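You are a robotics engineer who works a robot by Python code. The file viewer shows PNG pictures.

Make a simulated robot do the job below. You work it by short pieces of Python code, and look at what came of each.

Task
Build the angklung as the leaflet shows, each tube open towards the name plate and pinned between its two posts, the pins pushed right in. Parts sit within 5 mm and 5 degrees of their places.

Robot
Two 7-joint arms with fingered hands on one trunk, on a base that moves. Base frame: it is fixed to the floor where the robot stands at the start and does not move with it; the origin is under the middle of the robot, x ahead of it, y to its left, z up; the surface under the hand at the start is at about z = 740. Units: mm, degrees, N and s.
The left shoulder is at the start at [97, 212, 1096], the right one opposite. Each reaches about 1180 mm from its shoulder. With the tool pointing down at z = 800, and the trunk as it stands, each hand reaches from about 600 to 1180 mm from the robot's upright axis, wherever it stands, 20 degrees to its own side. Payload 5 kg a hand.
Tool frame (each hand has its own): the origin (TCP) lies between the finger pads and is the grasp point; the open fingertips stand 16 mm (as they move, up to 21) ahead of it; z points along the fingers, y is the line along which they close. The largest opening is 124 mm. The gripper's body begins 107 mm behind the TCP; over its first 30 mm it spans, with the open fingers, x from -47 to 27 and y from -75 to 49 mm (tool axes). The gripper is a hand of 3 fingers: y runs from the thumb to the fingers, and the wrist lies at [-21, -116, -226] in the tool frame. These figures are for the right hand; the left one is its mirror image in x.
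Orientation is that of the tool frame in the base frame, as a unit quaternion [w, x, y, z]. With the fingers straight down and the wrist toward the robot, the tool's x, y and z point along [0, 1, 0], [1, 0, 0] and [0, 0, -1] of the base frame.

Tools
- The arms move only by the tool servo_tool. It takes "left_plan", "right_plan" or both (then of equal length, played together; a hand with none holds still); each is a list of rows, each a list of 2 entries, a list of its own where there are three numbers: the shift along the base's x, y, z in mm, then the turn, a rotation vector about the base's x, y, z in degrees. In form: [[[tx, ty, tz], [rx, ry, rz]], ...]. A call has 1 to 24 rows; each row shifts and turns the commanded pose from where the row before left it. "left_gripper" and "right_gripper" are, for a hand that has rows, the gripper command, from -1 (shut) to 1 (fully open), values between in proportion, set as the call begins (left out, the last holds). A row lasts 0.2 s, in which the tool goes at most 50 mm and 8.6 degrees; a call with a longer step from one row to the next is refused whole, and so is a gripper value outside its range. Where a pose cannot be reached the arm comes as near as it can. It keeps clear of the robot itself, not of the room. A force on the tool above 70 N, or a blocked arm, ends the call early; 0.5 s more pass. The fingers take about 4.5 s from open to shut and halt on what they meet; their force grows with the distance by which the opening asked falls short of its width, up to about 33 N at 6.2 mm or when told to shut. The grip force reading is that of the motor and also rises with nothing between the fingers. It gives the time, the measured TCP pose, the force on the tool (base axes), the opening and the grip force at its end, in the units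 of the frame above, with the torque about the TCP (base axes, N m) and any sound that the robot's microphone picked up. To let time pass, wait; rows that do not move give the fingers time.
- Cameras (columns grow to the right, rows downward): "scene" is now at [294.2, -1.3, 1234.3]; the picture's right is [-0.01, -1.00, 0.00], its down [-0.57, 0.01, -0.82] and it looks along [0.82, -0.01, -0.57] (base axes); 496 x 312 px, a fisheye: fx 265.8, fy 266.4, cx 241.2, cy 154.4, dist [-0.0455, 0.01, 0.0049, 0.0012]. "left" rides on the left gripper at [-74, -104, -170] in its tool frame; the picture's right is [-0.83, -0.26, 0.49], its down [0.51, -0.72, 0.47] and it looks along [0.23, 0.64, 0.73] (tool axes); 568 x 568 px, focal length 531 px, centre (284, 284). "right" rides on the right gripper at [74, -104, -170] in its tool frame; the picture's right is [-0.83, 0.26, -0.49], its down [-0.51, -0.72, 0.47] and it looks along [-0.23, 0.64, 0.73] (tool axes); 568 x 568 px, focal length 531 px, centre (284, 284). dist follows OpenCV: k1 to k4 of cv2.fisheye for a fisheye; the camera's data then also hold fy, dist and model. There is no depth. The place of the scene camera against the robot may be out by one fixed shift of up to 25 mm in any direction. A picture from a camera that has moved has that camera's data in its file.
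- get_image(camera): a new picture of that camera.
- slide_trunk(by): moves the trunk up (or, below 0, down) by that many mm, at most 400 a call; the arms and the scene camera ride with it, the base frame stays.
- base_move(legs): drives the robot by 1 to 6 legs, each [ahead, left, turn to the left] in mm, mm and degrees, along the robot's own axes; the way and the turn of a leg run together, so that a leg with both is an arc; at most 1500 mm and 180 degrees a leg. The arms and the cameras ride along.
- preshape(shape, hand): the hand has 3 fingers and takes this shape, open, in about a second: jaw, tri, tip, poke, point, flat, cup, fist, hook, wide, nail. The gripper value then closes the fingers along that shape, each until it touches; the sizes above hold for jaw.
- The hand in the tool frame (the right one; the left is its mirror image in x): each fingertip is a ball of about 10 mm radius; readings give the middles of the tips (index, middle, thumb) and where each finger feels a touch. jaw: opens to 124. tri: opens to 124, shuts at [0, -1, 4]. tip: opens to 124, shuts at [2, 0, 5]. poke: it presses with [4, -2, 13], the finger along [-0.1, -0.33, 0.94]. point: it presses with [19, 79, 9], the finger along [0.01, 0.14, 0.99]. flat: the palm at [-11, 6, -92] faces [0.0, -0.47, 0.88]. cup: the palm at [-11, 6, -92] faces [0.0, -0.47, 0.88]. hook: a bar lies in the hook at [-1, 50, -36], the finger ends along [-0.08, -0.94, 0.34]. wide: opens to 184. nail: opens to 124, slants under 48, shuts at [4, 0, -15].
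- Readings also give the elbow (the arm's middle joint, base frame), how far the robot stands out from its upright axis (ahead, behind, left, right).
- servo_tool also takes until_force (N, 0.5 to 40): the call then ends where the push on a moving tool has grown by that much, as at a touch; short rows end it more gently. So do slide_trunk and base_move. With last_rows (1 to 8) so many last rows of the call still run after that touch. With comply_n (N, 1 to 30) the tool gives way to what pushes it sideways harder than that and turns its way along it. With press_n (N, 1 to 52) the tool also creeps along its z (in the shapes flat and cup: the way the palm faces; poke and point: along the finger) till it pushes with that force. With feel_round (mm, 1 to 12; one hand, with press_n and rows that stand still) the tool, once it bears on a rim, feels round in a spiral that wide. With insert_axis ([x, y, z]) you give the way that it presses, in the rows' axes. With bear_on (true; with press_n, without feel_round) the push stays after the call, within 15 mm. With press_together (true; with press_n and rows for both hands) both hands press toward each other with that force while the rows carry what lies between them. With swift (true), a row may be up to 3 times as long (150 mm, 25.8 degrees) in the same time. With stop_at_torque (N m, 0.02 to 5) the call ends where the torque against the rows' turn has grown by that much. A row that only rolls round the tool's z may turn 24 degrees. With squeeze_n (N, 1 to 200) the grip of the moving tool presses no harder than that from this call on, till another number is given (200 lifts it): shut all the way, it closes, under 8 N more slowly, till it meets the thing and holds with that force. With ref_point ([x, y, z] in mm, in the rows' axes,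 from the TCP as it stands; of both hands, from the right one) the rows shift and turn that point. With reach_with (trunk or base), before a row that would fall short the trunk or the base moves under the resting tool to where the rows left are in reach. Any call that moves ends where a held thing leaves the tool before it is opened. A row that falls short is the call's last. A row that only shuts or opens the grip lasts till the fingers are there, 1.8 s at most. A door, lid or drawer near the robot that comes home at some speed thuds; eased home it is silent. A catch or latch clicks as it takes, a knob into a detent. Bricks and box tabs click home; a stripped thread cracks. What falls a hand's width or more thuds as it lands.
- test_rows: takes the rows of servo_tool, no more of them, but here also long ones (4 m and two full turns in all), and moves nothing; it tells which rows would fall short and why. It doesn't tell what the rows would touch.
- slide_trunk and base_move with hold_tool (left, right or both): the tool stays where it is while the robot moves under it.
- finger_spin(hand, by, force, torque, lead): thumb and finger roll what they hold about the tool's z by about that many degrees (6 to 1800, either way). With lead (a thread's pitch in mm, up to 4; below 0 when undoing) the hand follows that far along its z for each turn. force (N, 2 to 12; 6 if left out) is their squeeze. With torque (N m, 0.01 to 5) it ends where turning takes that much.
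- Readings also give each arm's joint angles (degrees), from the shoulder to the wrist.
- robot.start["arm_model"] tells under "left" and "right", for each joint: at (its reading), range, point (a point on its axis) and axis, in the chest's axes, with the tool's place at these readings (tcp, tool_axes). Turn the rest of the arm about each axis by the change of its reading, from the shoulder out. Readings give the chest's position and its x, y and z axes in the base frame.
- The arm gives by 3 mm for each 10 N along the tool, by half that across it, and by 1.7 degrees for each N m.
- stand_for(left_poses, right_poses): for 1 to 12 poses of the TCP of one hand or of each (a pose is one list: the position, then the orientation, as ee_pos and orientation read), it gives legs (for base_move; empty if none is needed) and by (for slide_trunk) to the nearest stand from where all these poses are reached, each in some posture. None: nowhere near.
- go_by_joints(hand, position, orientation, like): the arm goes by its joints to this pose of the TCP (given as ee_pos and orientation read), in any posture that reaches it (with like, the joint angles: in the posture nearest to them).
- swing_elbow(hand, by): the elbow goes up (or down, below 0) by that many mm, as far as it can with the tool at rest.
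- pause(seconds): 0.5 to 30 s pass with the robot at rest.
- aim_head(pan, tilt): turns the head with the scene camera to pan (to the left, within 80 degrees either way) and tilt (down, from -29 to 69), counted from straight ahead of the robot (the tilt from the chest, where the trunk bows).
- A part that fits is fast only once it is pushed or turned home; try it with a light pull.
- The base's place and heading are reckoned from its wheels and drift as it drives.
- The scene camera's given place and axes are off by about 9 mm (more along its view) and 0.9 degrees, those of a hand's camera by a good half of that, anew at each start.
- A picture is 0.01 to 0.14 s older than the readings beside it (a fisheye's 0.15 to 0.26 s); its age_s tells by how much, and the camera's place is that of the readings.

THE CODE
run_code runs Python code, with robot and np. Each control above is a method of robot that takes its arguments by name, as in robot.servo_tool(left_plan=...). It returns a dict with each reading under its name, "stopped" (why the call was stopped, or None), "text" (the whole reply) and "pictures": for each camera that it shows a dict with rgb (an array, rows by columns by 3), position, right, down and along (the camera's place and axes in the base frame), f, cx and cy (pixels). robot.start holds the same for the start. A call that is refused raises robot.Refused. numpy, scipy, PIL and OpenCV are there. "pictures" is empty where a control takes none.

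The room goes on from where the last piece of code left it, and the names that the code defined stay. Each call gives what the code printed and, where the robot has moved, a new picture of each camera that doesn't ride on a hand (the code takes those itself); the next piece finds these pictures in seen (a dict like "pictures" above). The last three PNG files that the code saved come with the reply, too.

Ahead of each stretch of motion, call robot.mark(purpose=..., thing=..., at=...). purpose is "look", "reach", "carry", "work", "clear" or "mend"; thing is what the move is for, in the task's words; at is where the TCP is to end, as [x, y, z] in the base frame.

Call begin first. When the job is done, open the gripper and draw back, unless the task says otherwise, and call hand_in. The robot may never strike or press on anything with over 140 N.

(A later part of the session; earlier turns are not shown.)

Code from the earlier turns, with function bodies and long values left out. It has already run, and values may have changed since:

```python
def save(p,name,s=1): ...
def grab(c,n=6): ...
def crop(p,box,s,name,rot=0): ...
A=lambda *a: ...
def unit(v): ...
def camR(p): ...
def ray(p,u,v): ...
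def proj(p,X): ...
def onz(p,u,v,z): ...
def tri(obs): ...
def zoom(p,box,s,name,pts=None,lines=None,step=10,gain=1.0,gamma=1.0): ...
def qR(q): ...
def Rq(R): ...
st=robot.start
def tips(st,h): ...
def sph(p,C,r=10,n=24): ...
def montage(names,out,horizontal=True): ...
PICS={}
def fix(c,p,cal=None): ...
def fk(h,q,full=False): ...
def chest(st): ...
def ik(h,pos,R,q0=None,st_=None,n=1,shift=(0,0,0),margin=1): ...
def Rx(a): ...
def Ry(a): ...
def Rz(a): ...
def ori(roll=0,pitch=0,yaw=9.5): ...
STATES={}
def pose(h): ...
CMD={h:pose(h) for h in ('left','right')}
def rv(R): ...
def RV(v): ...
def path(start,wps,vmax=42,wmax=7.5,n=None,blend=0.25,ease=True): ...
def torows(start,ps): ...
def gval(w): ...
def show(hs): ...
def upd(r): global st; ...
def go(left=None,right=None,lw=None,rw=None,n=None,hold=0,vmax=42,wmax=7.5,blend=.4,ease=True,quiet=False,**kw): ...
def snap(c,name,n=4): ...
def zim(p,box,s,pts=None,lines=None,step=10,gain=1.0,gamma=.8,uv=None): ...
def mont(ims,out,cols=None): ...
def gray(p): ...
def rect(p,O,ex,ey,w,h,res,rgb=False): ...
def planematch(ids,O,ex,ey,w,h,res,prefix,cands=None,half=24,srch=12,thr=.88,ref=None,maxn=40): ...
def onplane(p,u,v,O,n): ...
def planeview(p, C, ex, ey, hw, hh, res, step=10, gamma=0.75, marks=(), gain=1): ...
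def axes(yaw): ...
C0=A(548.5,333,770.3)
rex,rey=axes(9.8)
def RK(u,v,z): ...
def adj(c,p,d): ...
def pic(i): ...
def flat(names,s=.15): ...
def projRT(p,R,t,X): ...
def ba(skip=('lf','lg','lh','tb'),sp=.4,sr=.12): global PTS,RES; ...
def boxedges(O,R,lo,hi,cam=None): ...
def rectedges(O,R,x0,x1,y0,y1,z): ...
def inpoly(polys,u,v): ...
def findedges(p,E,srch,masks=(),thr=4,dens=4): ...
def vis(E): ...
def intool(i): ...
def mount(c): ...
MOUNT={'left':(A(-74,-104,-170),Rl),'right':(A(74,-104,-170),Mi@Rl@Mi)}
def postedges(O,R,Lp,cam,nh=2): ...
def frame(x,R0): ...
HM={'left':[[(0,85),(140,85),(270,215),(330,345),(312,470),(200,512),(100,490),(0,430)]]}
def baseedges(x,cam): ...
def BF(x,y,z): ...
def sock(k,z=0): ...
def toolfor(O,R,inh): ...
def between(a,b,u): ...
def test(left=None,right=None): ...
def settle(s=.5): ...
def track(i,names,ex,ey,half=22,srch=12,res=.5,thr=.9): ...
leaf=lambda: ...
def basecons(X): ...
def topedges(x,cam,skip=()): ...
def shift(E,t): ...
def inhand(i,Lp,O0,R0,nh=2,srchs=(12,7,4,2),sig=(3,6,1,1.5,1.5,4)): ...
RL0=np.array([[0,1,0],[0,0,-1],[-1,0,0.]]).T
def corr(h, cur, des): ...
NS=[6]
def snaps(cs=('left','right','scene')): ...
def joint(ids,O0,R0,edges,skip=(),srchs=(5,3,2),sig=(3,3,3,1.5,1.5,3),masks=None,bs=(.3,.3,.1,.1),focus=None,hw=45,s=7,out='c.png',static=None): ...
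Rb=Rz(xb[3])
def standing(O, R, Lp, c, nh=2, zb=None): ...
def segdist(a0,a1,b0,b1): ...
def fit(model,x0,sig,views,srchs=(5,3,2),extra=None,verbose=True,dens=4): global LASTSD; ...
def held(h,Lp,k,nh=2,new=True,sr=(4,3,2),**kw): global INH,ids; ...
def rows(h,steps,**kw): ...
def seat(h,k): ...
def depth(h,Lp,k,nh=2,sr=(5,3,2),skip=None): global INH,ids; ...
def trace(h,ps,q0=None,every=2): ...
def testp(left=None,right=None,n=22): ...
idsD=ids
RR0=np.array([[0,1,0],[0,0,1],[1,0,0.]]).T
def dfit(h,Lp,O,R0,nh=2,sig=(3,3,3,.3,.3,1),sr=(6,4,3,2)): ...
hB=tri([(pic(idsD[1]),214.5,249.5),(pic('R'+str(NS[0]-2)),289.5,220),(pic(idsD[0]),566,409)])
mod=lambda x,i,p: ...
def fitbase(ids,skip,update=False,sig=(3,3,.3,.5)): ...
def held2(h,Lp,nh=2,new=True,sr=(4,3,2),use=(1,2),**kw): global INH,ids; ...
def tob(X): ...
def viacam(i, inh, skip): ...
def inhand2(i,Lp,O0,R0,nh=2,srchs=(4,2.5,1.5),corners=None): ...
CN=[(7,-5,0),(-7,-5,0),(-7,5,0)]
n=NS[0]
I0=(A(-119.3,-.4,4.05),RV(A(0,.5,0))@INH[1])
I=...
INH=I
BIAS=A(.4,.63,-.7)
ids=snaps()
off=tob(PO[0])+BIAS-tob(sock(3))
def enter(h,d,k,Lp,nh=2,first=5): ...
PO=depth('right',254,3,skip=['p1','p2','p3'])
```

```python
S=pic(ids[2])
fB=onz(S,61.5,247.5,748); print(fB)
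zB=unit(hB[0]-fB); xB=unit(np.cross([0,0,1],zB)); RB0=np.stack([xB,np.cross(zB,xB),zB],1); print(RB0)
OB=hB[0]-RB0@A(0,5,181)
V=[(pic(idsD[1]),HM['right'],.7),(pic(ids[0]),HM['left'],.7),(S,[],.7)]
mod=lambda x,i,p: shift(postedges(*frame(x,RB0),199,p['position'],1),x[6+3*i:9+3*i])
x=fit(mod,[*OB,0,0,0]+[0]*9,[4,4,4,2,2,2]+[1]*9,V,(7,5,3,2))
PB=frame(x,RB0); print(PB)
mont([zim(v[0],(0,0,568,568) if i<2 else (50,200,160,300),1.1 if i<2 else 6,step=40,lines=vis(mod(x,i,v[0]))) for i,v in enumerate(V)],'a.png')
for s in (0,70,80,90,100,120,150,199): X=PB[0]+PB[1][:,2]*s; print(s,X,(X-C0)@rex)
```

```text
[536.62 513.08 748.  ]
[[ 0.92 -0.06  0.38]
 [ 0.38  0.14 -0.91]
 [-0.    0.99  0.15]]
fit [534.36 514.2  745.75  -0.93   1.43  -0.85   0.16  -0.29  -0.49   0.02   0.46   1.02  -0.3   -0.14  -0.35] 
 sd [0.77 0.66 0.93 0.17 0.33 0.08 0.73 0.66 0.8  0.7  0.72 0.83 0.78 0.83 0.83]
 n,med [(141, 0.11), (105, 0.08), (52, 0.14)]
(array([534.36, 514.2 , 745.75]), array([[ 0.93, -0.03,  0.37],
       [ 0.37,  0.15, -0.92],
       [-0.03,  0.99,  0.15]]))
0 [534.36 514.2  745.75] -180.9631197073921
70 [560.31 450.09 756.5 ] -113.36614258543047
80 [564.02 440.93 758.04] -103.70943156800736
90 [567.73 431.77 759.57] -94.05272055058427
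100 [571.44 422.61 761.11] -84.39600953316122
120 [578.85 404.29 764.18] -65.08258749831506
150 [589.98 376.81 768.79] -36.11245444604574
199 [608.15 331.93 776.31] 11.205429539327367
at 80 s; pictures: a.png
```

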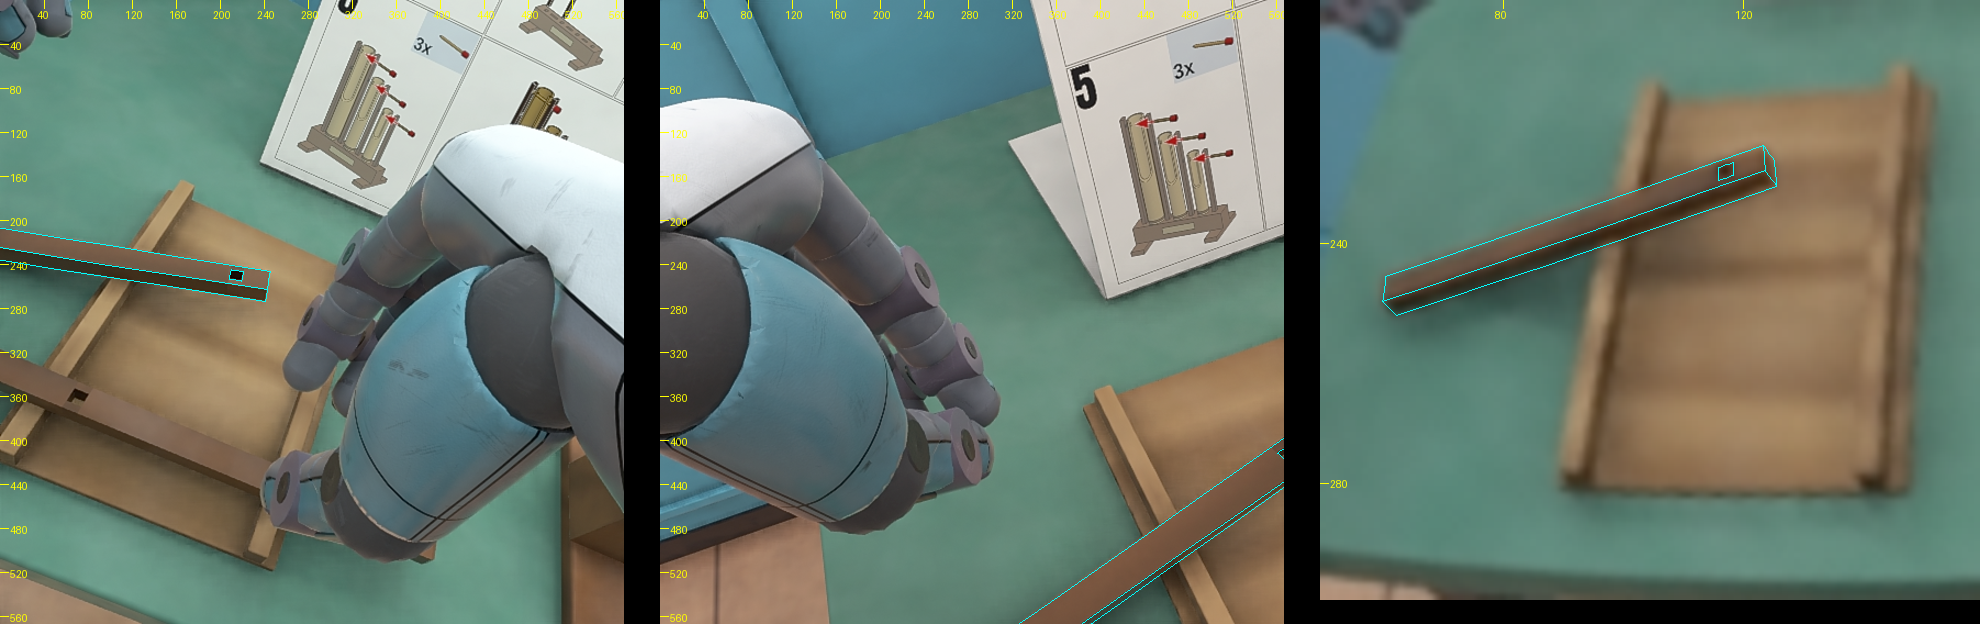

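```python
INHB=(A(88,-.8,4.5),RL0)
xB=unit(np.cross([0,0,1],PB[1][:,2])); 
TB=toolfor(PB[0],PB[1],INHB); up=-TB[1][:,2]
HO=A(535,-70,872)
p,R=CMD['right']; RH=ori(90,0,9.8)
WR=[(p+Rb@A(0,-55,8),R),(HO+Rb@A(0,-50,55),RH)]
WL=[(TB[0]+up*60,TB[1]),(TB[0]+up*24,TB[1])]
testp(WL,WR,10)
robot.mark(purpose='clear',thing='middle post',at=WR[0][0].tolist())
r=go(right=[],rw=28,n=1,quiet=True)
robot.mark(purpose='mend',thing='short post',at=TB[0].tolist())
r=go(left=WL,right=WR,lw=26,n=10)
O,Rp=dfit('left',199,INHB[0]+A(0,0,24),RL0,nh=1,sig=(3,3,2,.7,.5,1),sr=(8,5,3,2)); print('post at the fingers',O+Rp[:,2]*88)
```

```text
every row is in reach
left fingertips at the last pose, as now bent (base frame): [[576.0, 432.0, 784.0], [565.0, 454.0, 781.0], [558.0, 435.0, 785.0]]
right fingertips at the last pose, as now bent (base frame): [[556.0, -112.0, 936.0], [557.0, -112.0, 913.0], [528.0, -119.0, 929.0]]
t 83.6 stopped None chest [13.7, 59.6, 1108.0] base [-69.2, 63.8, 0.0]
left [566.3 438.4 786.6] dpos [-0.57  0.13 -0.79] drot [-0.29  0.14  0.09] F [-0.1, 0.3, -0.4] M [0.02, 0.0, -0.02] w 23.9 gf 0.0
  tips [[-8.6, 21.7, 4.2], [16.1, 22.6, 4.3], [-0.4, -23.9, 3.6]] q [77.3, 81.7, -50.9, 129.2, 48.0, -67.8, 77.7] elb [110.0, 737.1, 1040.5]
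right [ 545.2 -120.2  927.2] dpos [ 1.75 -0.92  0.2 ] drot [-0.1  -0.12  0.3 ] F [0.9, -0.1, 0.1] M [0.03, 0.01, 0.0] w 27.2 gf 0.1
  tips [[7.6, 24.6, 4.6], [-15.1, 22.7, 4.7], [0.6, -25.1, 3.0]] q [37.8, 54.0, -5.6, 119.7, -53.1, 38.0, -155.8] elb [78.3, -536.0, 810.9]
   left joints allow a turn about the tool's z of [230.0, -100.0]
   right joints allow a turn about the tool's z of [360.0, -20.0]
fit [86.54  1.22 30.51 -0.31 -0.42  0.45] 
 sd [0.11 0.21 0.35 0.35 0.25 0.14]
 n,med [(122, 0.09)]
post at the fingers [-1.46  0.53 29.87]
at 84 s; pictures: scene, b.png
```

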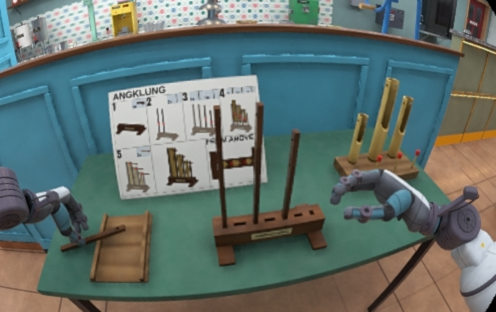

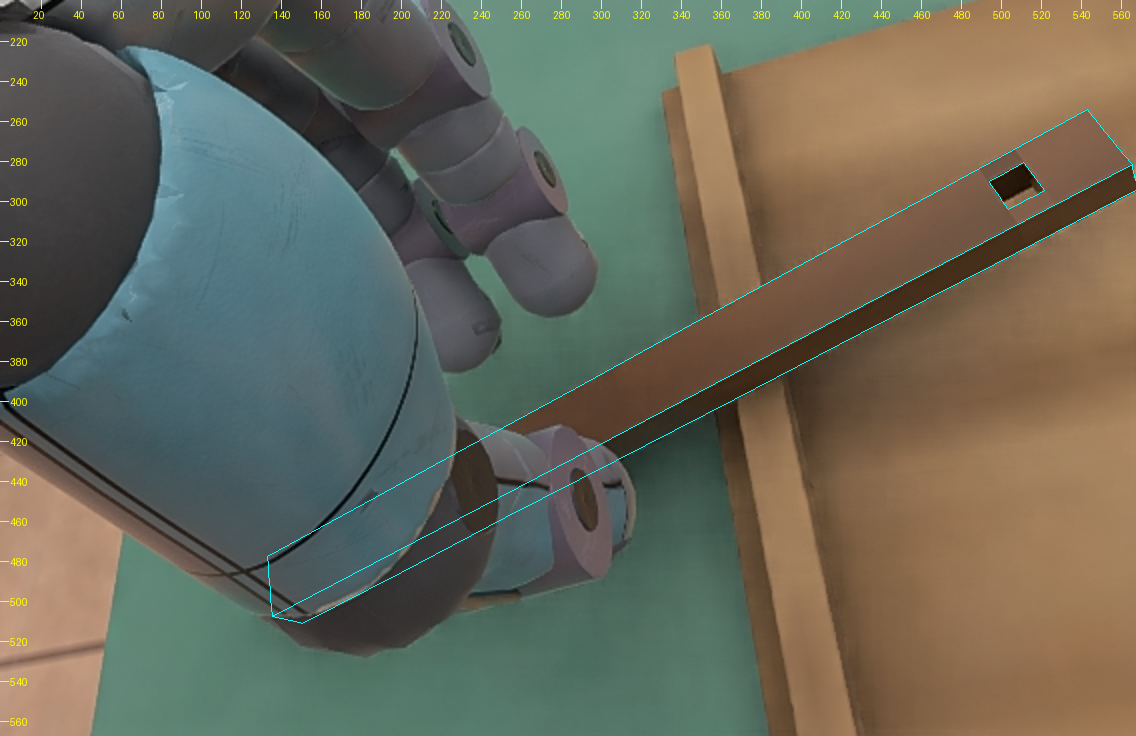

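```python
p,R=CMD['left']
r=go(left=[(p+R@A(0,.8,24),R)],n=5,until_force=4)
O,Rp=dfit('left',199,O+A(0,-.8,-24),Rp,nh=1,sig=(3,3,2,.7,.5,1),sr=(8,5,3,2)); print('post at the fingers',O+Rp[:,2]*88)
p_,R_=pose('left'); print(R_.T@(PB[0]+PB[1][:,2]*88-p_))
```

```text
t 85.3 stopped None chest [13.7, 59.7, 1108.0] base [-69.1, 63.8, 0.0]
left [565.6 436.7 763.2] dpos [-2.74  1.82 -0.46] drot [-0.35  0.04  0.  ] F [0.3, -0.5, -0.8] M [0.0, 0.04, 0.01] w 23.9 gf 0.0
  tips [[-8.6, 21.7, 4.2], [16.1, 22.6, 4.3], [-0.4, -23.9, 3.6]] q [75.4, 80.6, -51.8, 128.5, 45.1, -66.6, 78.9] elb [113.4, 737.7, 1029.1]
   left joints allow a turn about the tool's z of [230.0, -100.0]
fit [85.99 -1.49  3.63 -0.03  0.64 -0.37] 
 sd [0.11 0.17 0.23 0.34 0.19 0.12]
 n,med [(118, 0.09)]
post at the fingers [-2.01 -1.6   3.98]
[-2.73  0.27  4.42]
at 85 s; pictures: scene, b.png
```

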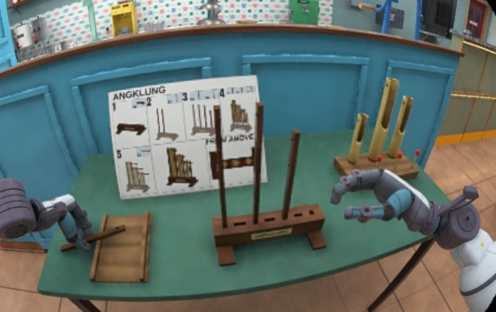

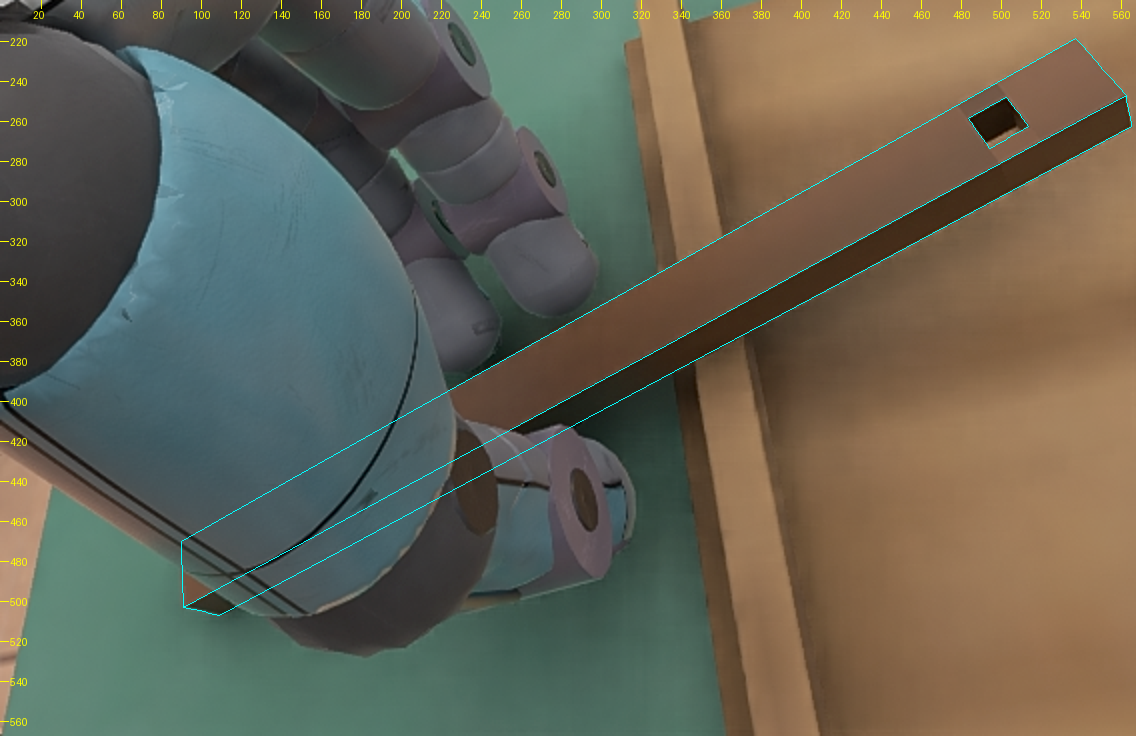

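```python
r=go(left=[],lw=0,n=3,squeeze_n=11)
ids=snaps(('left',))
INHL,im=inhand(ids[0],199,O,Rp,nh=1,srchs=(8,5,3,2)); im.save('b.png')
print([INHL[1].T@(np.array(t)-INHL[0]) for t in st['left_touch']])
TH=toolfor(HO-A(0,0,86),Rb,INHL); p0,R0_=CMD['left']
WL=[(p0+A(0,0,35),R0_),(A(535,190,838),between(R0_,TH[1],.35)),TH]
ps=path(CMD['left'],WL,blend=.4,n=22)
print([round(min(segdist(p+R@INHL[0],p+R@(INHL[0]+INHL[1][:,2]*199),sock(k,-44),sock(k,275)) for k in (1,2,3))) for p,R in ps]); print([round((p+R@INHL[0])[2]) for p,R in ps])
print([round(min(segdist(p+R@A(0,45,5),p+R@A(0,65,-80),sock(k),sock(k,275)) for k in (1,2,3))) for p,R in ps])
testp(WL,None,22); o=trace('left',ps,every=5)
```

```text
t 86.9 stopped None chest [13.7, 59.7, 1108.0] base [-69.2, 63.8, 0.0]
left [565.6 436.8 763.1] dpos [-2.74  1.92 -0.56] drot [-0.35  0.04  0.  ] F [0.3, -0.1, 0.8] M [0.03, -0.01, -0.01] w 8.2 gf 10.9
  tips [[-7.9, 15.2, 4.4], [15.2, 14.5, 6.1], [0.1, -14.1, 3.9]] q [75.4, 80.6, -51.8, 128.5, 45.1, -66.6, 78.8] elb [113.4, 737.7, 1029.1]
   left_mean force [0.09, 0.03, 0.37]
   left_touch [[-9.8, 7.6, 5.3], [14.6, 5.9, 5.2], [0.3, -7.0, 4.1]]
   right_mean force [-0.1, 0.1, -0.01]
   left joints allow a turn about the tool's z of [230.0, -100.0]
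fit [85.69  0.05  3.26  0.52  0.1   0.1 ] 
 sd [0.16 0.32 0.28 1.08 0.31 0.23]
 n,med [(34, 0.39)]
[array([ 7.84, -1.46, 95.47]), array([ 6.07, -1.51, 71.08]), array([-6.79, -0.37, 85.41])]
[236, 234, 213, 185, 159, 133, 108, 85, 65, 50, 45, 50, 59, 67, 69, 75, 83, 90, 93, 97, 102, 104]
[757, 776, 782, 782, 782, 782, 782, 782, 782, 781, 780, 779, 778, 777, 777, 777, 777, 778, 780, 783, 785, 786]
[358, 355, 332, 303, 274, 245, 217, 188, 160, 133, 107, 82, 58, 39, 32, 31, 30, 28, 34, 40, 38, 38]
every row is in reach
left fingertips at the last pose, as now bent (base frame): [[549.0, -68.0, 880.0], [548.0, -69.0, 857.0], [519.0, -72.0, 872.0]]
0 [568. 435. 774.] 0.0 [ 76.  81. -51. 129.  46. -68.  78.] [ 116.  739. 1031.] [446. 446. 997.]
5 [553. 326. 816.] 0.0 [ 77.  76. -49. 136.  47. -67.  89.] [ 140.  730. 1008.] [ 418.  386. 1023.]
10 [538. 187. 838.] 0.0 [ 74.  66. -48. 142.  38. -63. 104.] [184. 697. 939.] [ 389.  309. 1003.]
15 [535.  60. 855.] 0.0 [ 63.  51. -47. 140.  19. -50. 117.] [197. 629. 823.] [377. 241. 938.]
20 [535. -58. 871.] 0.0 [ 51.  31. -45. 132.  -0. -32. 122.] [165. 496. 694.] [381. 145. 856.]
21 [535. -66. 872.] 0.0 [ 50.  29. -45. 131.  -2. -30. 122.] [160. 483. 686.] [382. 136. 849.]
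at 87 s; pictures: scene, b.png
```

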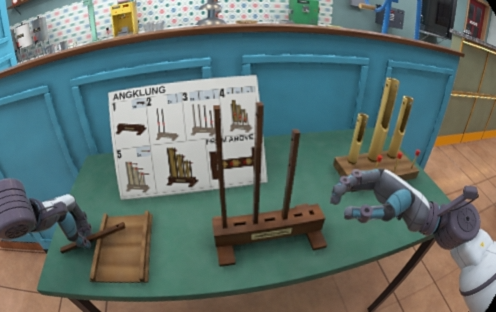

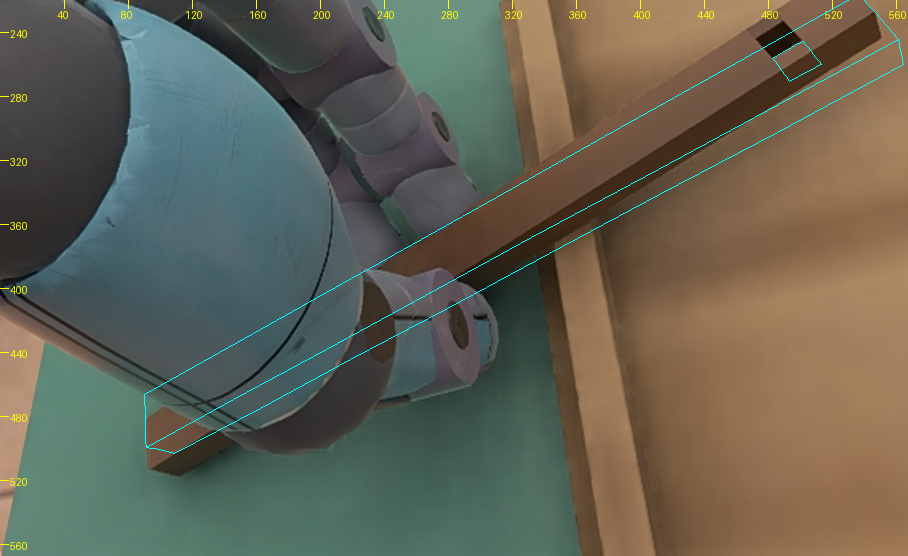

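```python
def score(p,E,mk):
    M=findedges(p,E,2,mk,thr=6); return sum(abs((proj(p,E[k][0]+(E[k][1]-E[k][0])*t)-q)@n)<1.6 for k,t,q,n in M)
def inhandms(i,Lp,O,R,nh=2,angs=np.arange(-8,8.1,.75),ys=(-1,0,1)):
    c=PICS[i][0]; pt=intool(i); piv=O+R[:,2]*(-O@R[:,2]); best=[]
    for a in angs:
        for y in ys:
            O2=piv+Rz(a)@(O-piv)+A(0,y,0); R2=Rz(a)@R; best.append((score(pt,postedges(O2,R2,Lp,pt['position'],nh),HM[c]),a,y,O2,R2))
    b=max(best,key=lambda t:t[0]); print(b[:3]); return inhand(i,Lp,b[3],b[4],nh=nh,srchs=(5,3,2))
INHL,im=inhandms(ids[0],199,*INHL,nh=1)
print([INHL[1].T@(np.array(t)-INHL[0]) for t in st['left_touch']])
HO=A(529,-70,872)
TH=toolfor(HO-A(0,0,86),Rb,INHL)
WL=[(p0+A(0,0,35),R0_),(A(530,190,838),between(R0_,TH[1],.35)),TH]
robot.mark(purpose='carry',thing='short post',at=TH[0].tolist())
r=go(left=WL,n=24)
ids=snaps()
if not r['stopped']:
    INHL,im=inhandms(ids[0],199,*INHL,nh=1)
    p_,R_=pose('left'); OW,RW=p_+R_@INHL[0],R_@INHL[1]; print(OW,rv(Rb.T@RW))
    p_,R_=pose('right'); O1,R1=R_.T@(OW-p_),R_.T@RW; print('in right tool',O1,rv(R1@RR0.T))
    pt=intool(ids[1]); mont([im,zim(pt,(0,120,568,568),1.6,step=40,lines=vis(postedges(O1,R1,199,pt['position'],1)))],'b.png')
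```

```text
(np.int64(124), np.float64(-4.25), 0)
fit [85.45 -6.57  3.18  1.81 -0.06  0.02] 
 sd [0.14 0.16 0.21 0.36 0.2  0.14]
 n,med [(128, 0.09)]
[array([ 7.46, -1.19, 96.03]), array([ 7.49, -1.26, 71.57]), array([-6.42, -0.55, 84.91])]
t 92.1 stopped None chest [13.6, 59.5, 1108.5] base [-69.2, 63.8, 0.0]
left [525.8 -65.6 873.2] dpos [-2.95  0.59  1.52] drot [0.04 0.   0.04] F [0.5, -0.4, 0.6] M [-0.01, -0.01, -0.03] w 9.3 gf 11.0
  tips [[-7.7, 13.9, 4.0], [16.5, 13.1, 5.3], [-0.4, -15.7, 2.7]] q [48.5, 29.1, -45.4, 131.1, -10.0, -29.0, 125.0] elb [144.9, 479.0, 682.1]
   left_touch [[-9.4, 6.9, 4.0], [14.7, 5.9, 5.2], [0.6, -7.5, 4.2]]
   left joints allow a turn about the tool's z of [360.0, -120.0]
(np.int64(110), np.float64(0.25), 0)
fit [85.57 -6.35  4.17 -0.75 -0.8   0.2 ] 
 sd [0.13 0.15 0.2  0.37 0.2  0.13]
 n,med [(128, 0.12)]
[526.48 -70.27 787.42] [-0.79 -0.48  0.74]
in right tool [-139.48  -10.09   53.02] [ 0.32 -0.6  -0.32]
at 92 s; pictures: scene, b.png
```

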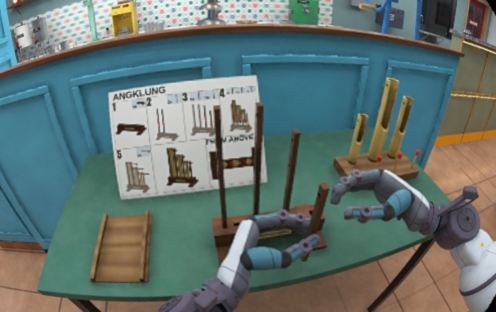

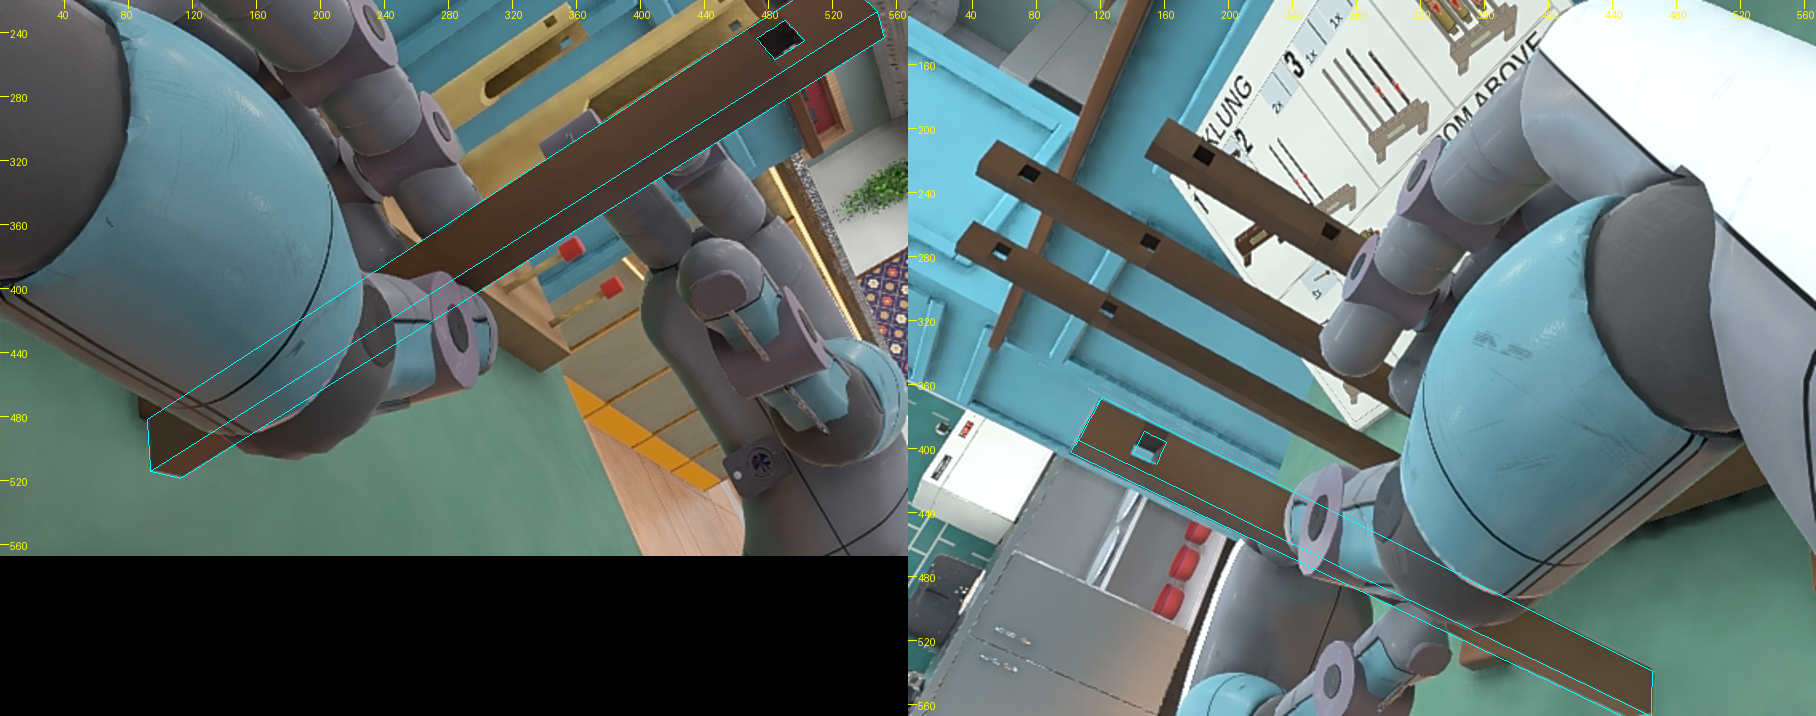

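```python
O1,R1=dfit('right',199,O1,R1,nh=1,sig=(1.5,1.5,1.5,.7,.5,.5),sr=(5,3,2)); c=O1+R1[:,2]*139; print(c)
p,R=CMD['right']; d=c-A(0,-.9,4.6)
robot.mark(purpose='reach',thing='short post',at=(p+R@d).tolist())
r=go(right=[(p+R@(d*A(1,1,.5)),R),(p+R@d,R)],n=7)
O1,R1=dfit('right',199,O1-d,R1,nh=1,sig=(2,2,2,.7,.5,.5),sr=(7,5,3,2)); c=O1+R1[:,2]*139; print(c)
p_,R_=pose('right'); print(R_.T@(OW+RW[:,2]*139-p_))
```

```text
fit [-139.41   -9.95   52.04   -0.41   -0.95    0.04] 
 sd [0.09 0.11 0.22 0.36 0.27 0.11]
 n,med [(168, 0.12)]
[ -0.46 -10.61  55.82]
t 93.8 stopped None chest [13.7, 59.8, 1108.4] base [-69.1, 63.8, 0.0]
right [525.9 -70.5 927.9] dpos [ 0.73 -0.04  1.36] drot [-0.16 -0.19  0.35] F [-0.1, -0.2, -0.1] M [0.03, 0.01, 0.01] w 27.2 gf 0.0
  tips [[7.6, 24.6, 4.6], [-15.1, 22.7, 4.7], [0.6, -25.1, 3.0]] q [38.9, 54.3, -11.0, 124.8, -58.8, 31.5, -151.3] elb [77.6, -538.2, 816.6]
   left_touch [[-9.1, 6.8, 4.5], [15.6, 6.6, 4.7], [0.4, -7.1, 4.5]]
   right joints allow a turn about the tool's z of [360.0, -20.0]
fit [-139.96    1.11    0.37   -0.14   -0.01    0.07] 
 sd [0.1  0.11 0.16 0.45 0.22 0.13]
 n,med [(106, 0.16)]
[-1.01  0.64  4.17]
[-1.49 -0.55  2.05]
at 94 s; pictures: scene, b.png
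```

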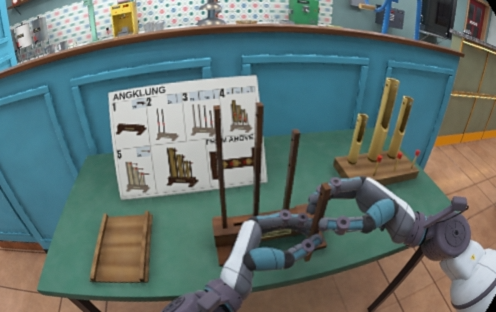

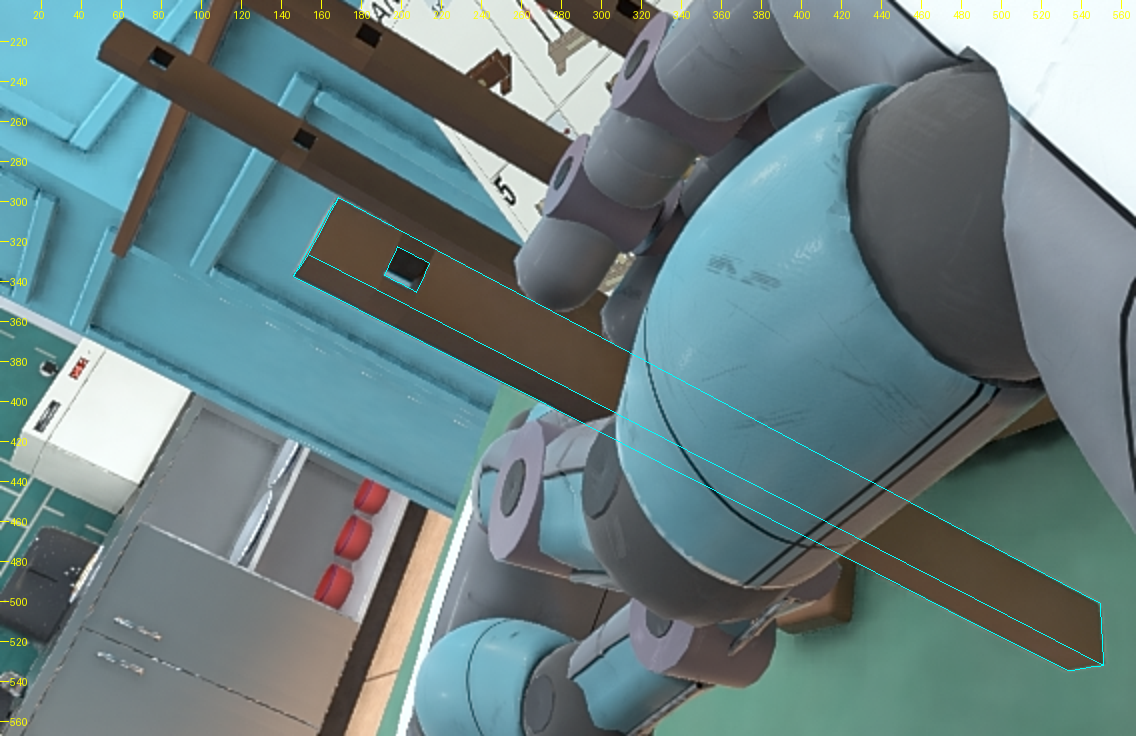

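```python
p,R=CMD['right']
r=go(right=[(p+R@A(0,.8,-.8),R)],n=1,hold=2,rw=0,squeeze_n=11)
if all(t is not None for t in st.get('right_touch',[None])):
    robot.mark(purpose='clear',thing='short post',at=CMD['left'][0].tolist())
    r=go(left=[],lw=26,n=2); show(['right'])
ids=snaps()
INH,im=inhandms(ids[1],199,O1,R1,nh=1); im.save('b.png')
print([INH[1].T@(np.array(t)-INH[0]) for t in st['right_touch']])
for ro,pi,ya,tt in [(-40,0,-5,(-25,125,160)),(-50,0,0,(-25,130,160)),(-60,0,0,(-10,130,170)),(-45,0,-15,(-25,120,180))]:
    Ro=ori(ro,pi,ya); po=sock(4,5)-Ro@np.array(tt,float); cam=po+Ro@MOUNT['left'][0]; d=unit(sock(4)-cam)
    print(ro,pi,ya,po,'az',np.degrees(np.arctan2(d[1],d[0])).round(),'el',np.degrees(np.arcsin(d[2])).round(),proj(intool(ids[0]),np.array(tt,float)),round(min(segdist(po+Ro@A(0,50,5),po+Ro@A(0,70,-80),sock(k),sock(k,275)) for k in (1,2,3))),ik('left',po,Ro))
```

```text
t 94.9 stopped None chest [13.6, 59.7, 1108.4] base [-69.2, 63.8, 0.0]
right [526.8 -72.8 929.2] dpos [ 0.71 -1.68  2.66] drot [-0.16 -0.19  0.35] F [1.1, -0.2, 0.2] M [-0.02, -0.01, 0.0] w 9.3 gf 9.5
  tips [[7.9, 11.9, 4.7], [-16.4, 13.8, 4.5], [-0.1, -20.6, 4.2]] q [39.0, 54.2, -10.8, 124.6, -58.7, 31.7, -151.4] elb [81.6, -534.8, 812.9]
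   left_mean force [-0.4, 0.23, 0.08]
   left_touch [[-9.1, 6.8, 3.5], [16.4, 7.3, 4.4], [1.0, -7.1, 4.3]]
   right_mean force [0.48, -0.37, 0.15]
   right_touch [[8.1, 3.1, 5.3], [-15.9, 5.4, 5.3], [0.7, -10.6, 3.3]]
   right joints allow a turn about the tool's z of [360.0, -20.0]
t 96.5 stopped None chest [13.6, 59.7, 1108.4] base [-69.2, 63.8, 0.0]
left [525.8 -65.3 873.2] dpos [-2.95  0.89  1.52] drot [-0.03  0.05  0.1 ] F [0.6, -0.5, -1.1] M [0.03, 0.01, -0.01] w 26.6 gf 0.0
  tips [[-8.6, 22.2, 4.7], [15.9, 23.2, 3.6], [0.2, -24.8, 3.6]] q [48.4, 29.1, -45.4, 131.1, -10.0, -29.0, 125.0] elb [149.2, 482.1, 681.9]
   left_mean force [-0.43, 0.19, -0.06]
   right_mean force [0.29, -0.2, -0.06]
   right_touch [[9.2, 4.9, 5.2], [-15.3, 5.3, 5.3], [1.2, -9.1, 3.9]]
   left joints allow a turn about the tool's z of [360.0, -120.0]
t 96.5 stopped None chest [13.6, 59.7, 1108.4] base [-69.2, 63.8, 0.0]
right [526.6 -72.8 929.1] dpos [ 0.51 -1.68  2.56] drot [-0.16 -0.19  0.35] F [-0.1, 0.8, -0.4] M [0.0, 0.03, 0.0] w 8.6 gf 11.0
  tips [[9.1, 13.1, 4.8], [-14.6, 13.1, 5.2], [0.6, -16.7, 3.5]] q [39.0, 54.2, -10.8, 124.6, -58.7, 31.7, -151.4] elb [81.6, -534.8, 812.9]
   left_mean force [-0.43, 0.19, -0.06]
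   right_mean force [0.29, -0.2, -0.06]
   right_touch [[9.2, 4.9, 5.2], [-15.3, 5.3, 5.3], [1.2, -9.1, 3.9]]
   left joints allow a turn about the tool's z of [360.0, -120.0]
(np.int64(62), np.float64(3.25), 0)
fit [-139.67   -7.8    -0.18    0.09    1.22   -0.54] 
 sd [0.09 0.51 0.81 0.84 0.37 0.24]
 n,med [(77, 0.64)]
[array([  6.16,   4.47, 149.32]), array([  7.63,   4.72, 124.86]), array([ -7.48,   3.2 , 140.7 ])]
-40 0 -5 [530.98  31.5  906.12] az -42.0 el -45.0 [363.04 299.42] 19 [(np.float64(0.0), array([ 86.,  45., -50., 137.,  49., -70.,  87.]), array([318., 592., 886.]), array([ 430.,  202., 1065.]))]
-50 0 0 [514.87  37.71 883.32] az -43.0 el -38.0 [360.63 294.43] 27 [(np.float64(0.0), array([ 78.,  50., -51., 140.,  39., -59.,  97.]), array([266., 622., 870.]), array([ 399.,  224., 1012.]))]
-60 0 0 [514.87  51.3  875.97] az -48.0 el -33.0 [348.66 310.21] 33 [(np.float64(0.0), array([ 74.,  57., -53., 139.,  36., -42., 103.]), array([225., 655., 885.]), array([399., 257., 970.]))]
-45 0 -15 [566.48  70.15 909.23] az -59.0 el -43.0 [375.37 316.11] 24 [(np.float64(0.0), array([ 81.,  49., -42., 128.,  68., -59.,  64.]), array([285., 614., 879.]), array([ 500.,  269., 1054.]))]
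at 97 s; pictures: scene, b.png
```

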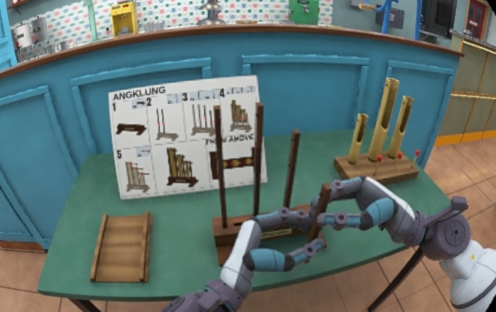

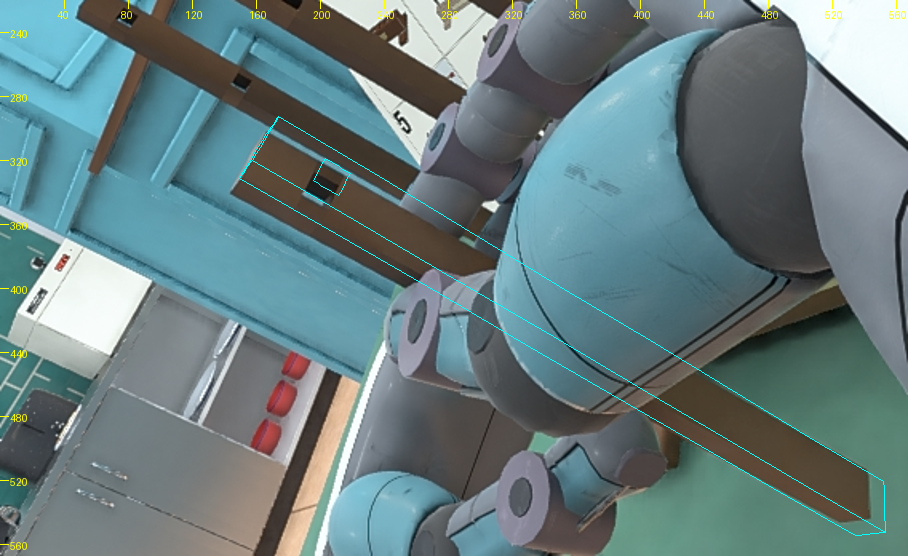

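```python
INH,im=inhandms(ids[1],199,O1+A(0,-2.5,1),R1,nh=1,angs=np.arange(-3,3.1,.5),ys=(-1.5,-.75,0,.75,1.5)); im.save('a.png')
print([INH[1].T@(np.array(t)-INH[0]) for t in st['right_touch']])
p,R=CMD['left']; Ro=ori(-60,0,0); po=A(506,55,876)
robot.mark(purpose='clear',thing='short post',at=po.tolist())
r=go(left=[(p+Rb@A(0,40,0),R),(po,Ro)],n=8)
```

```text
(np.int64(90), np.float64(1.5), -0.75)
fit [-139.83   -4.06    4.49   -0.09    1.     -0.44] 
 sd [0.08 0.1  0.15 0.5  0.17 0.1 ]
 n,med [(115, 0.12)]
[array([  6.71,  -0.72, 149.15]), array([  7.47,  -0.38, 124.66]), array([ -7.16,  -2.01, 140.92])]
t 98.5 stopped None chest [13.6, 59.6, 1108.3] base [-69.2, 63.7, 0.0]
left [502.7  55.4 876.2] dpos [-3.3  0.4  0.2] drot [-0.34  0.03 -0.11] F [-0.2, -0.8, -0.2] M [-0.01, 0.02, 0.04] w 26.5 gf 0.1
  tips [[-8.6, 22.2, 4.7], [15.9, 23.2, 3.6], [0.2, -24.8, 3.6]] q [79.2, 60.2, -60.1, 140.4, 31.9, -39.3, 109.5] elb [222.7, 671.5, 916.3]
   right_touch [[8.4, 6.2, 3.8], [-14.7, 3.9, 4.9], [1.4, -8.6, 4.0]]
   left joints allow a turn about the tool's z of [360.0, -90.0]
at 99 s; pictures: scene, a.png
```

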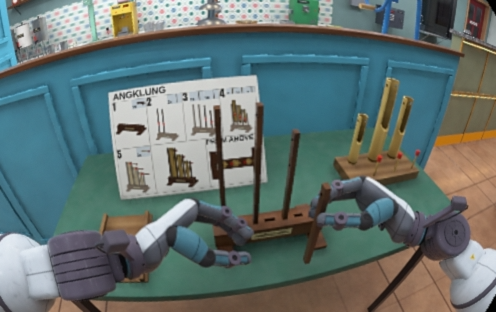

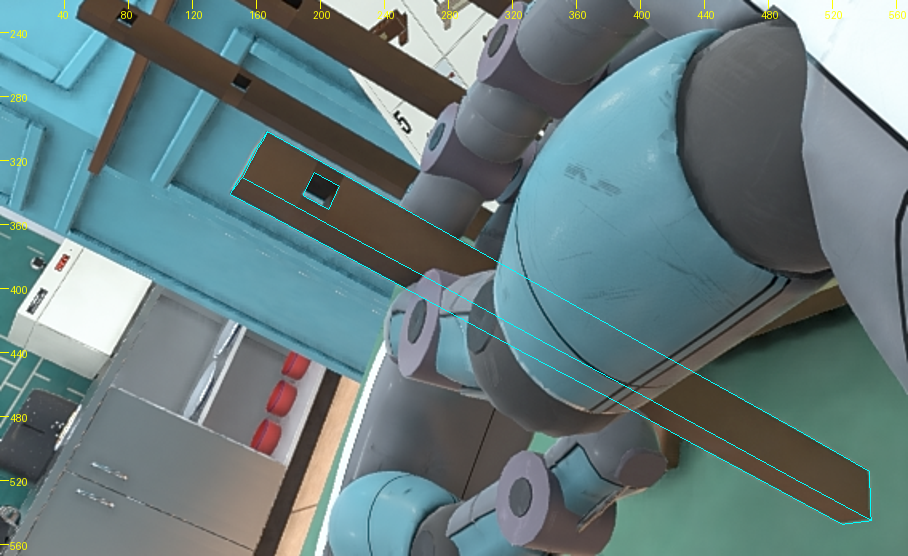

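```python
T4=toolfor(sock(4,8),Rb,INH); p,R=CMD['right']
robot.mark(purpose='carry',thing='short post',at=T4[0].tolist())
r=go(right=[(T4[0]+Rb@A(-55,0,12),T4[1]),(T4[0]+Rb@A(-5,0,8),T4[1]),T4],n=8,hold=1)
PO=held2('right',199,nh=1,use=(0,1,2),skip=['p1','p2','p3','p4'],srchs=(7,5,3,2))
```

```text
t 100.7 stopped None chest [13.5, 59.7, 1108.5] base [-69.2, 63.8, 0.0]
right [ 649.5 -107.9  942.9] dpos [ 1.7  -1.54  0.45] drot [-0.28 -0.13 -0.04] F [0.1, 0.5, -1.1] M [-0.01, -0.01, 0.01] w 8.0 gf 11.0
  tips [[7.9, 13.3, 5.5], [-15.0, 11.9, 5.0], [0.6, -16.7, 3.5]] q [56.0, 47.4, -16.2, 106.5, -57.2, 41.9, -153.3] elb [173.1, -498.2, 799.2]
   right_touch [[8.6, 6.6, 5.3], [-15.0, 4.4, 5.0], [1.0, -8.6, 4.2]]
   right joints allow a turn about the tool's z of [360.0, -20.0]
fit [-139.69   -9.3     3.23    1.     -0.82    2.37] 
 sd [0.07 0.43 0.73 0.56 0.3  0.18]
 n,med [(98, 0.11)]
kin [  -3.63 -102.85    8.46] [-1.15  2.28  0.96]
 n,med [(245, 0.12), (175, 0.17), (140, 0.3)]
in base frame [  -5.09 -103.64    6.72] rot [-1.17  2.43  1.05] view shifts [ 0.93 -0.43  0.78  0.86 -0.93  0.39 -0.02 -1.12  0.5 ]
at 101 s; pictures: scene, b.png, c.png
```

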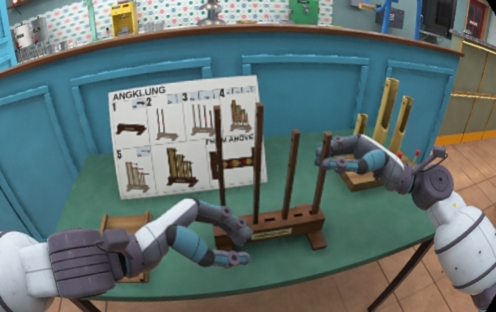

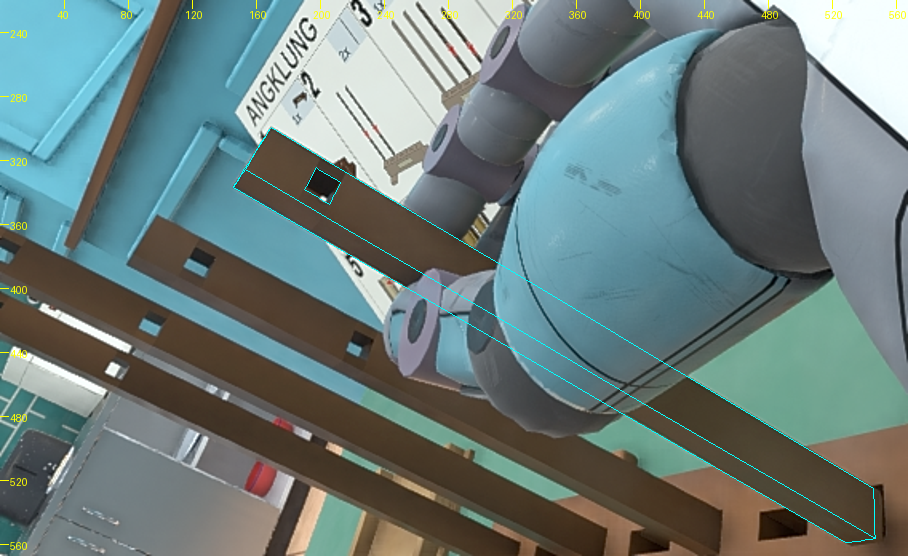

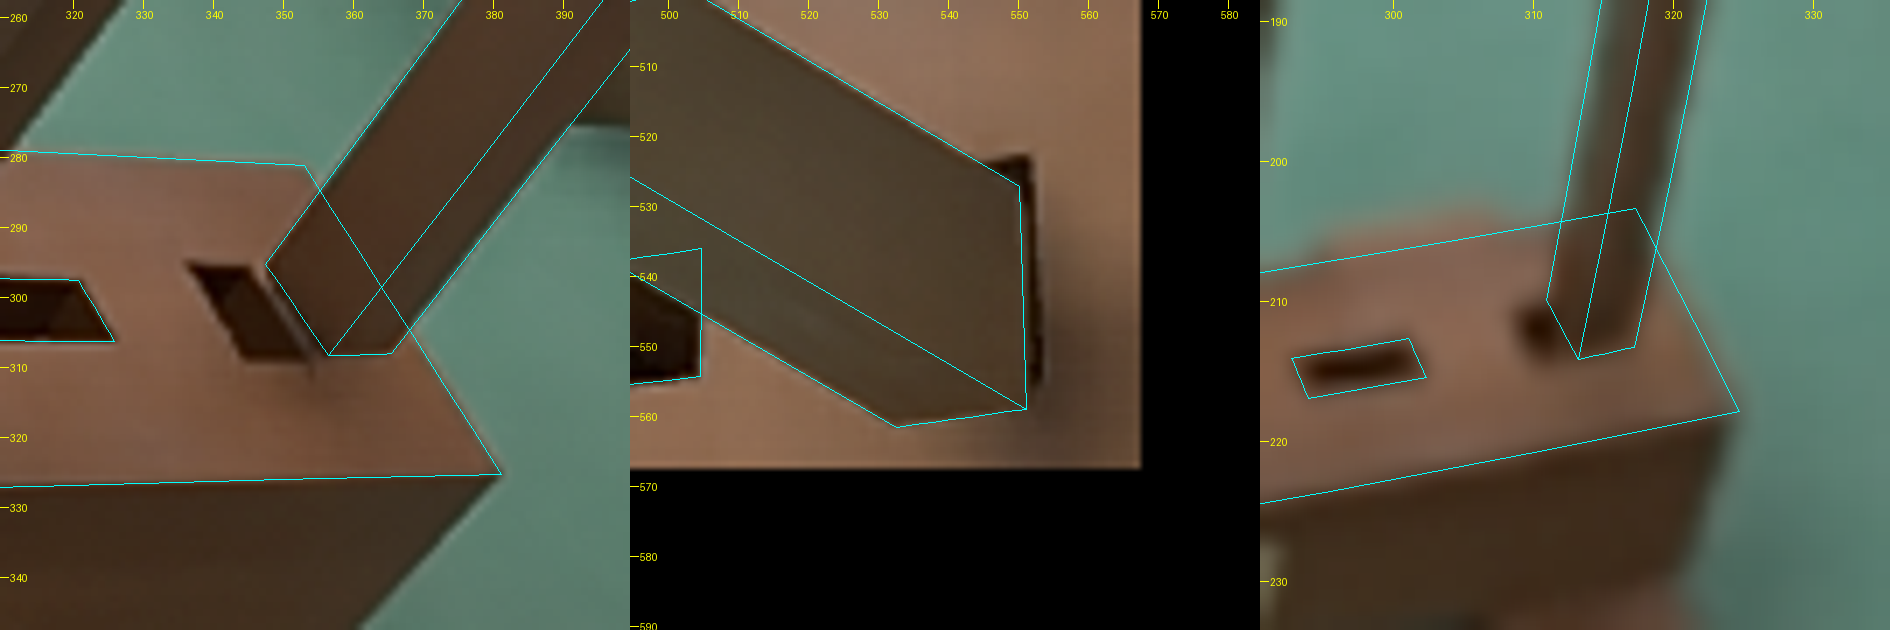

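```python
des=(sock(4,4.5),Rb); T=corr('right',PO,des)
r=go(right=[T],n=3,hold=1)
ids=snaps()
PO=joint(ids,*des,lambda O,R,c:postedges(O,R,199,c,1),skip=['p1','p2','p3','p4'],srchs=(3,2,1.5))
```

```text
t 101.7 stopped None chest [13.6, 59.6, 1108.4] base [-69.2, 63.8, 0.0]
right [ 649.3 -106.2  941. ] dpos [ 2.76 -1.25  0.63] drot [-0.09 -0.13 -0.08] F [0.1, -0.1, 0.2] M [0.01, 0.01, 0.02] w 8.0 gf 11.3
  tips [[7.9, 13.3, 5.5], [-15.0, 11.9, 5.0], [0.6, -16.7, 3.5]] q [54.2, 46.0, -14.9, 106.9, -55.9, 40.5, -156.7] elb [170.0, -490.8, 786.8]
   right_touch [[7.9, 6.1, 5.2], [-15.0, 4.0, 4.4], [1.1, -8.4, 3.7]]
   right joints allow a turn about the tool's z of [360.0, -20.0]
 n,med [(247, 0.14), (166, 0.17), (141, 0.29)]
in base frame [ -0.03 -98.98   4.44] rot [ 0.05 -0.07  0.04] view shifts [ 0.96 -0.18  0.99  0.71 -1.81  0.45 -0.33 -1.68  0.83]
at 102 s; pictures: scene, c.png
```

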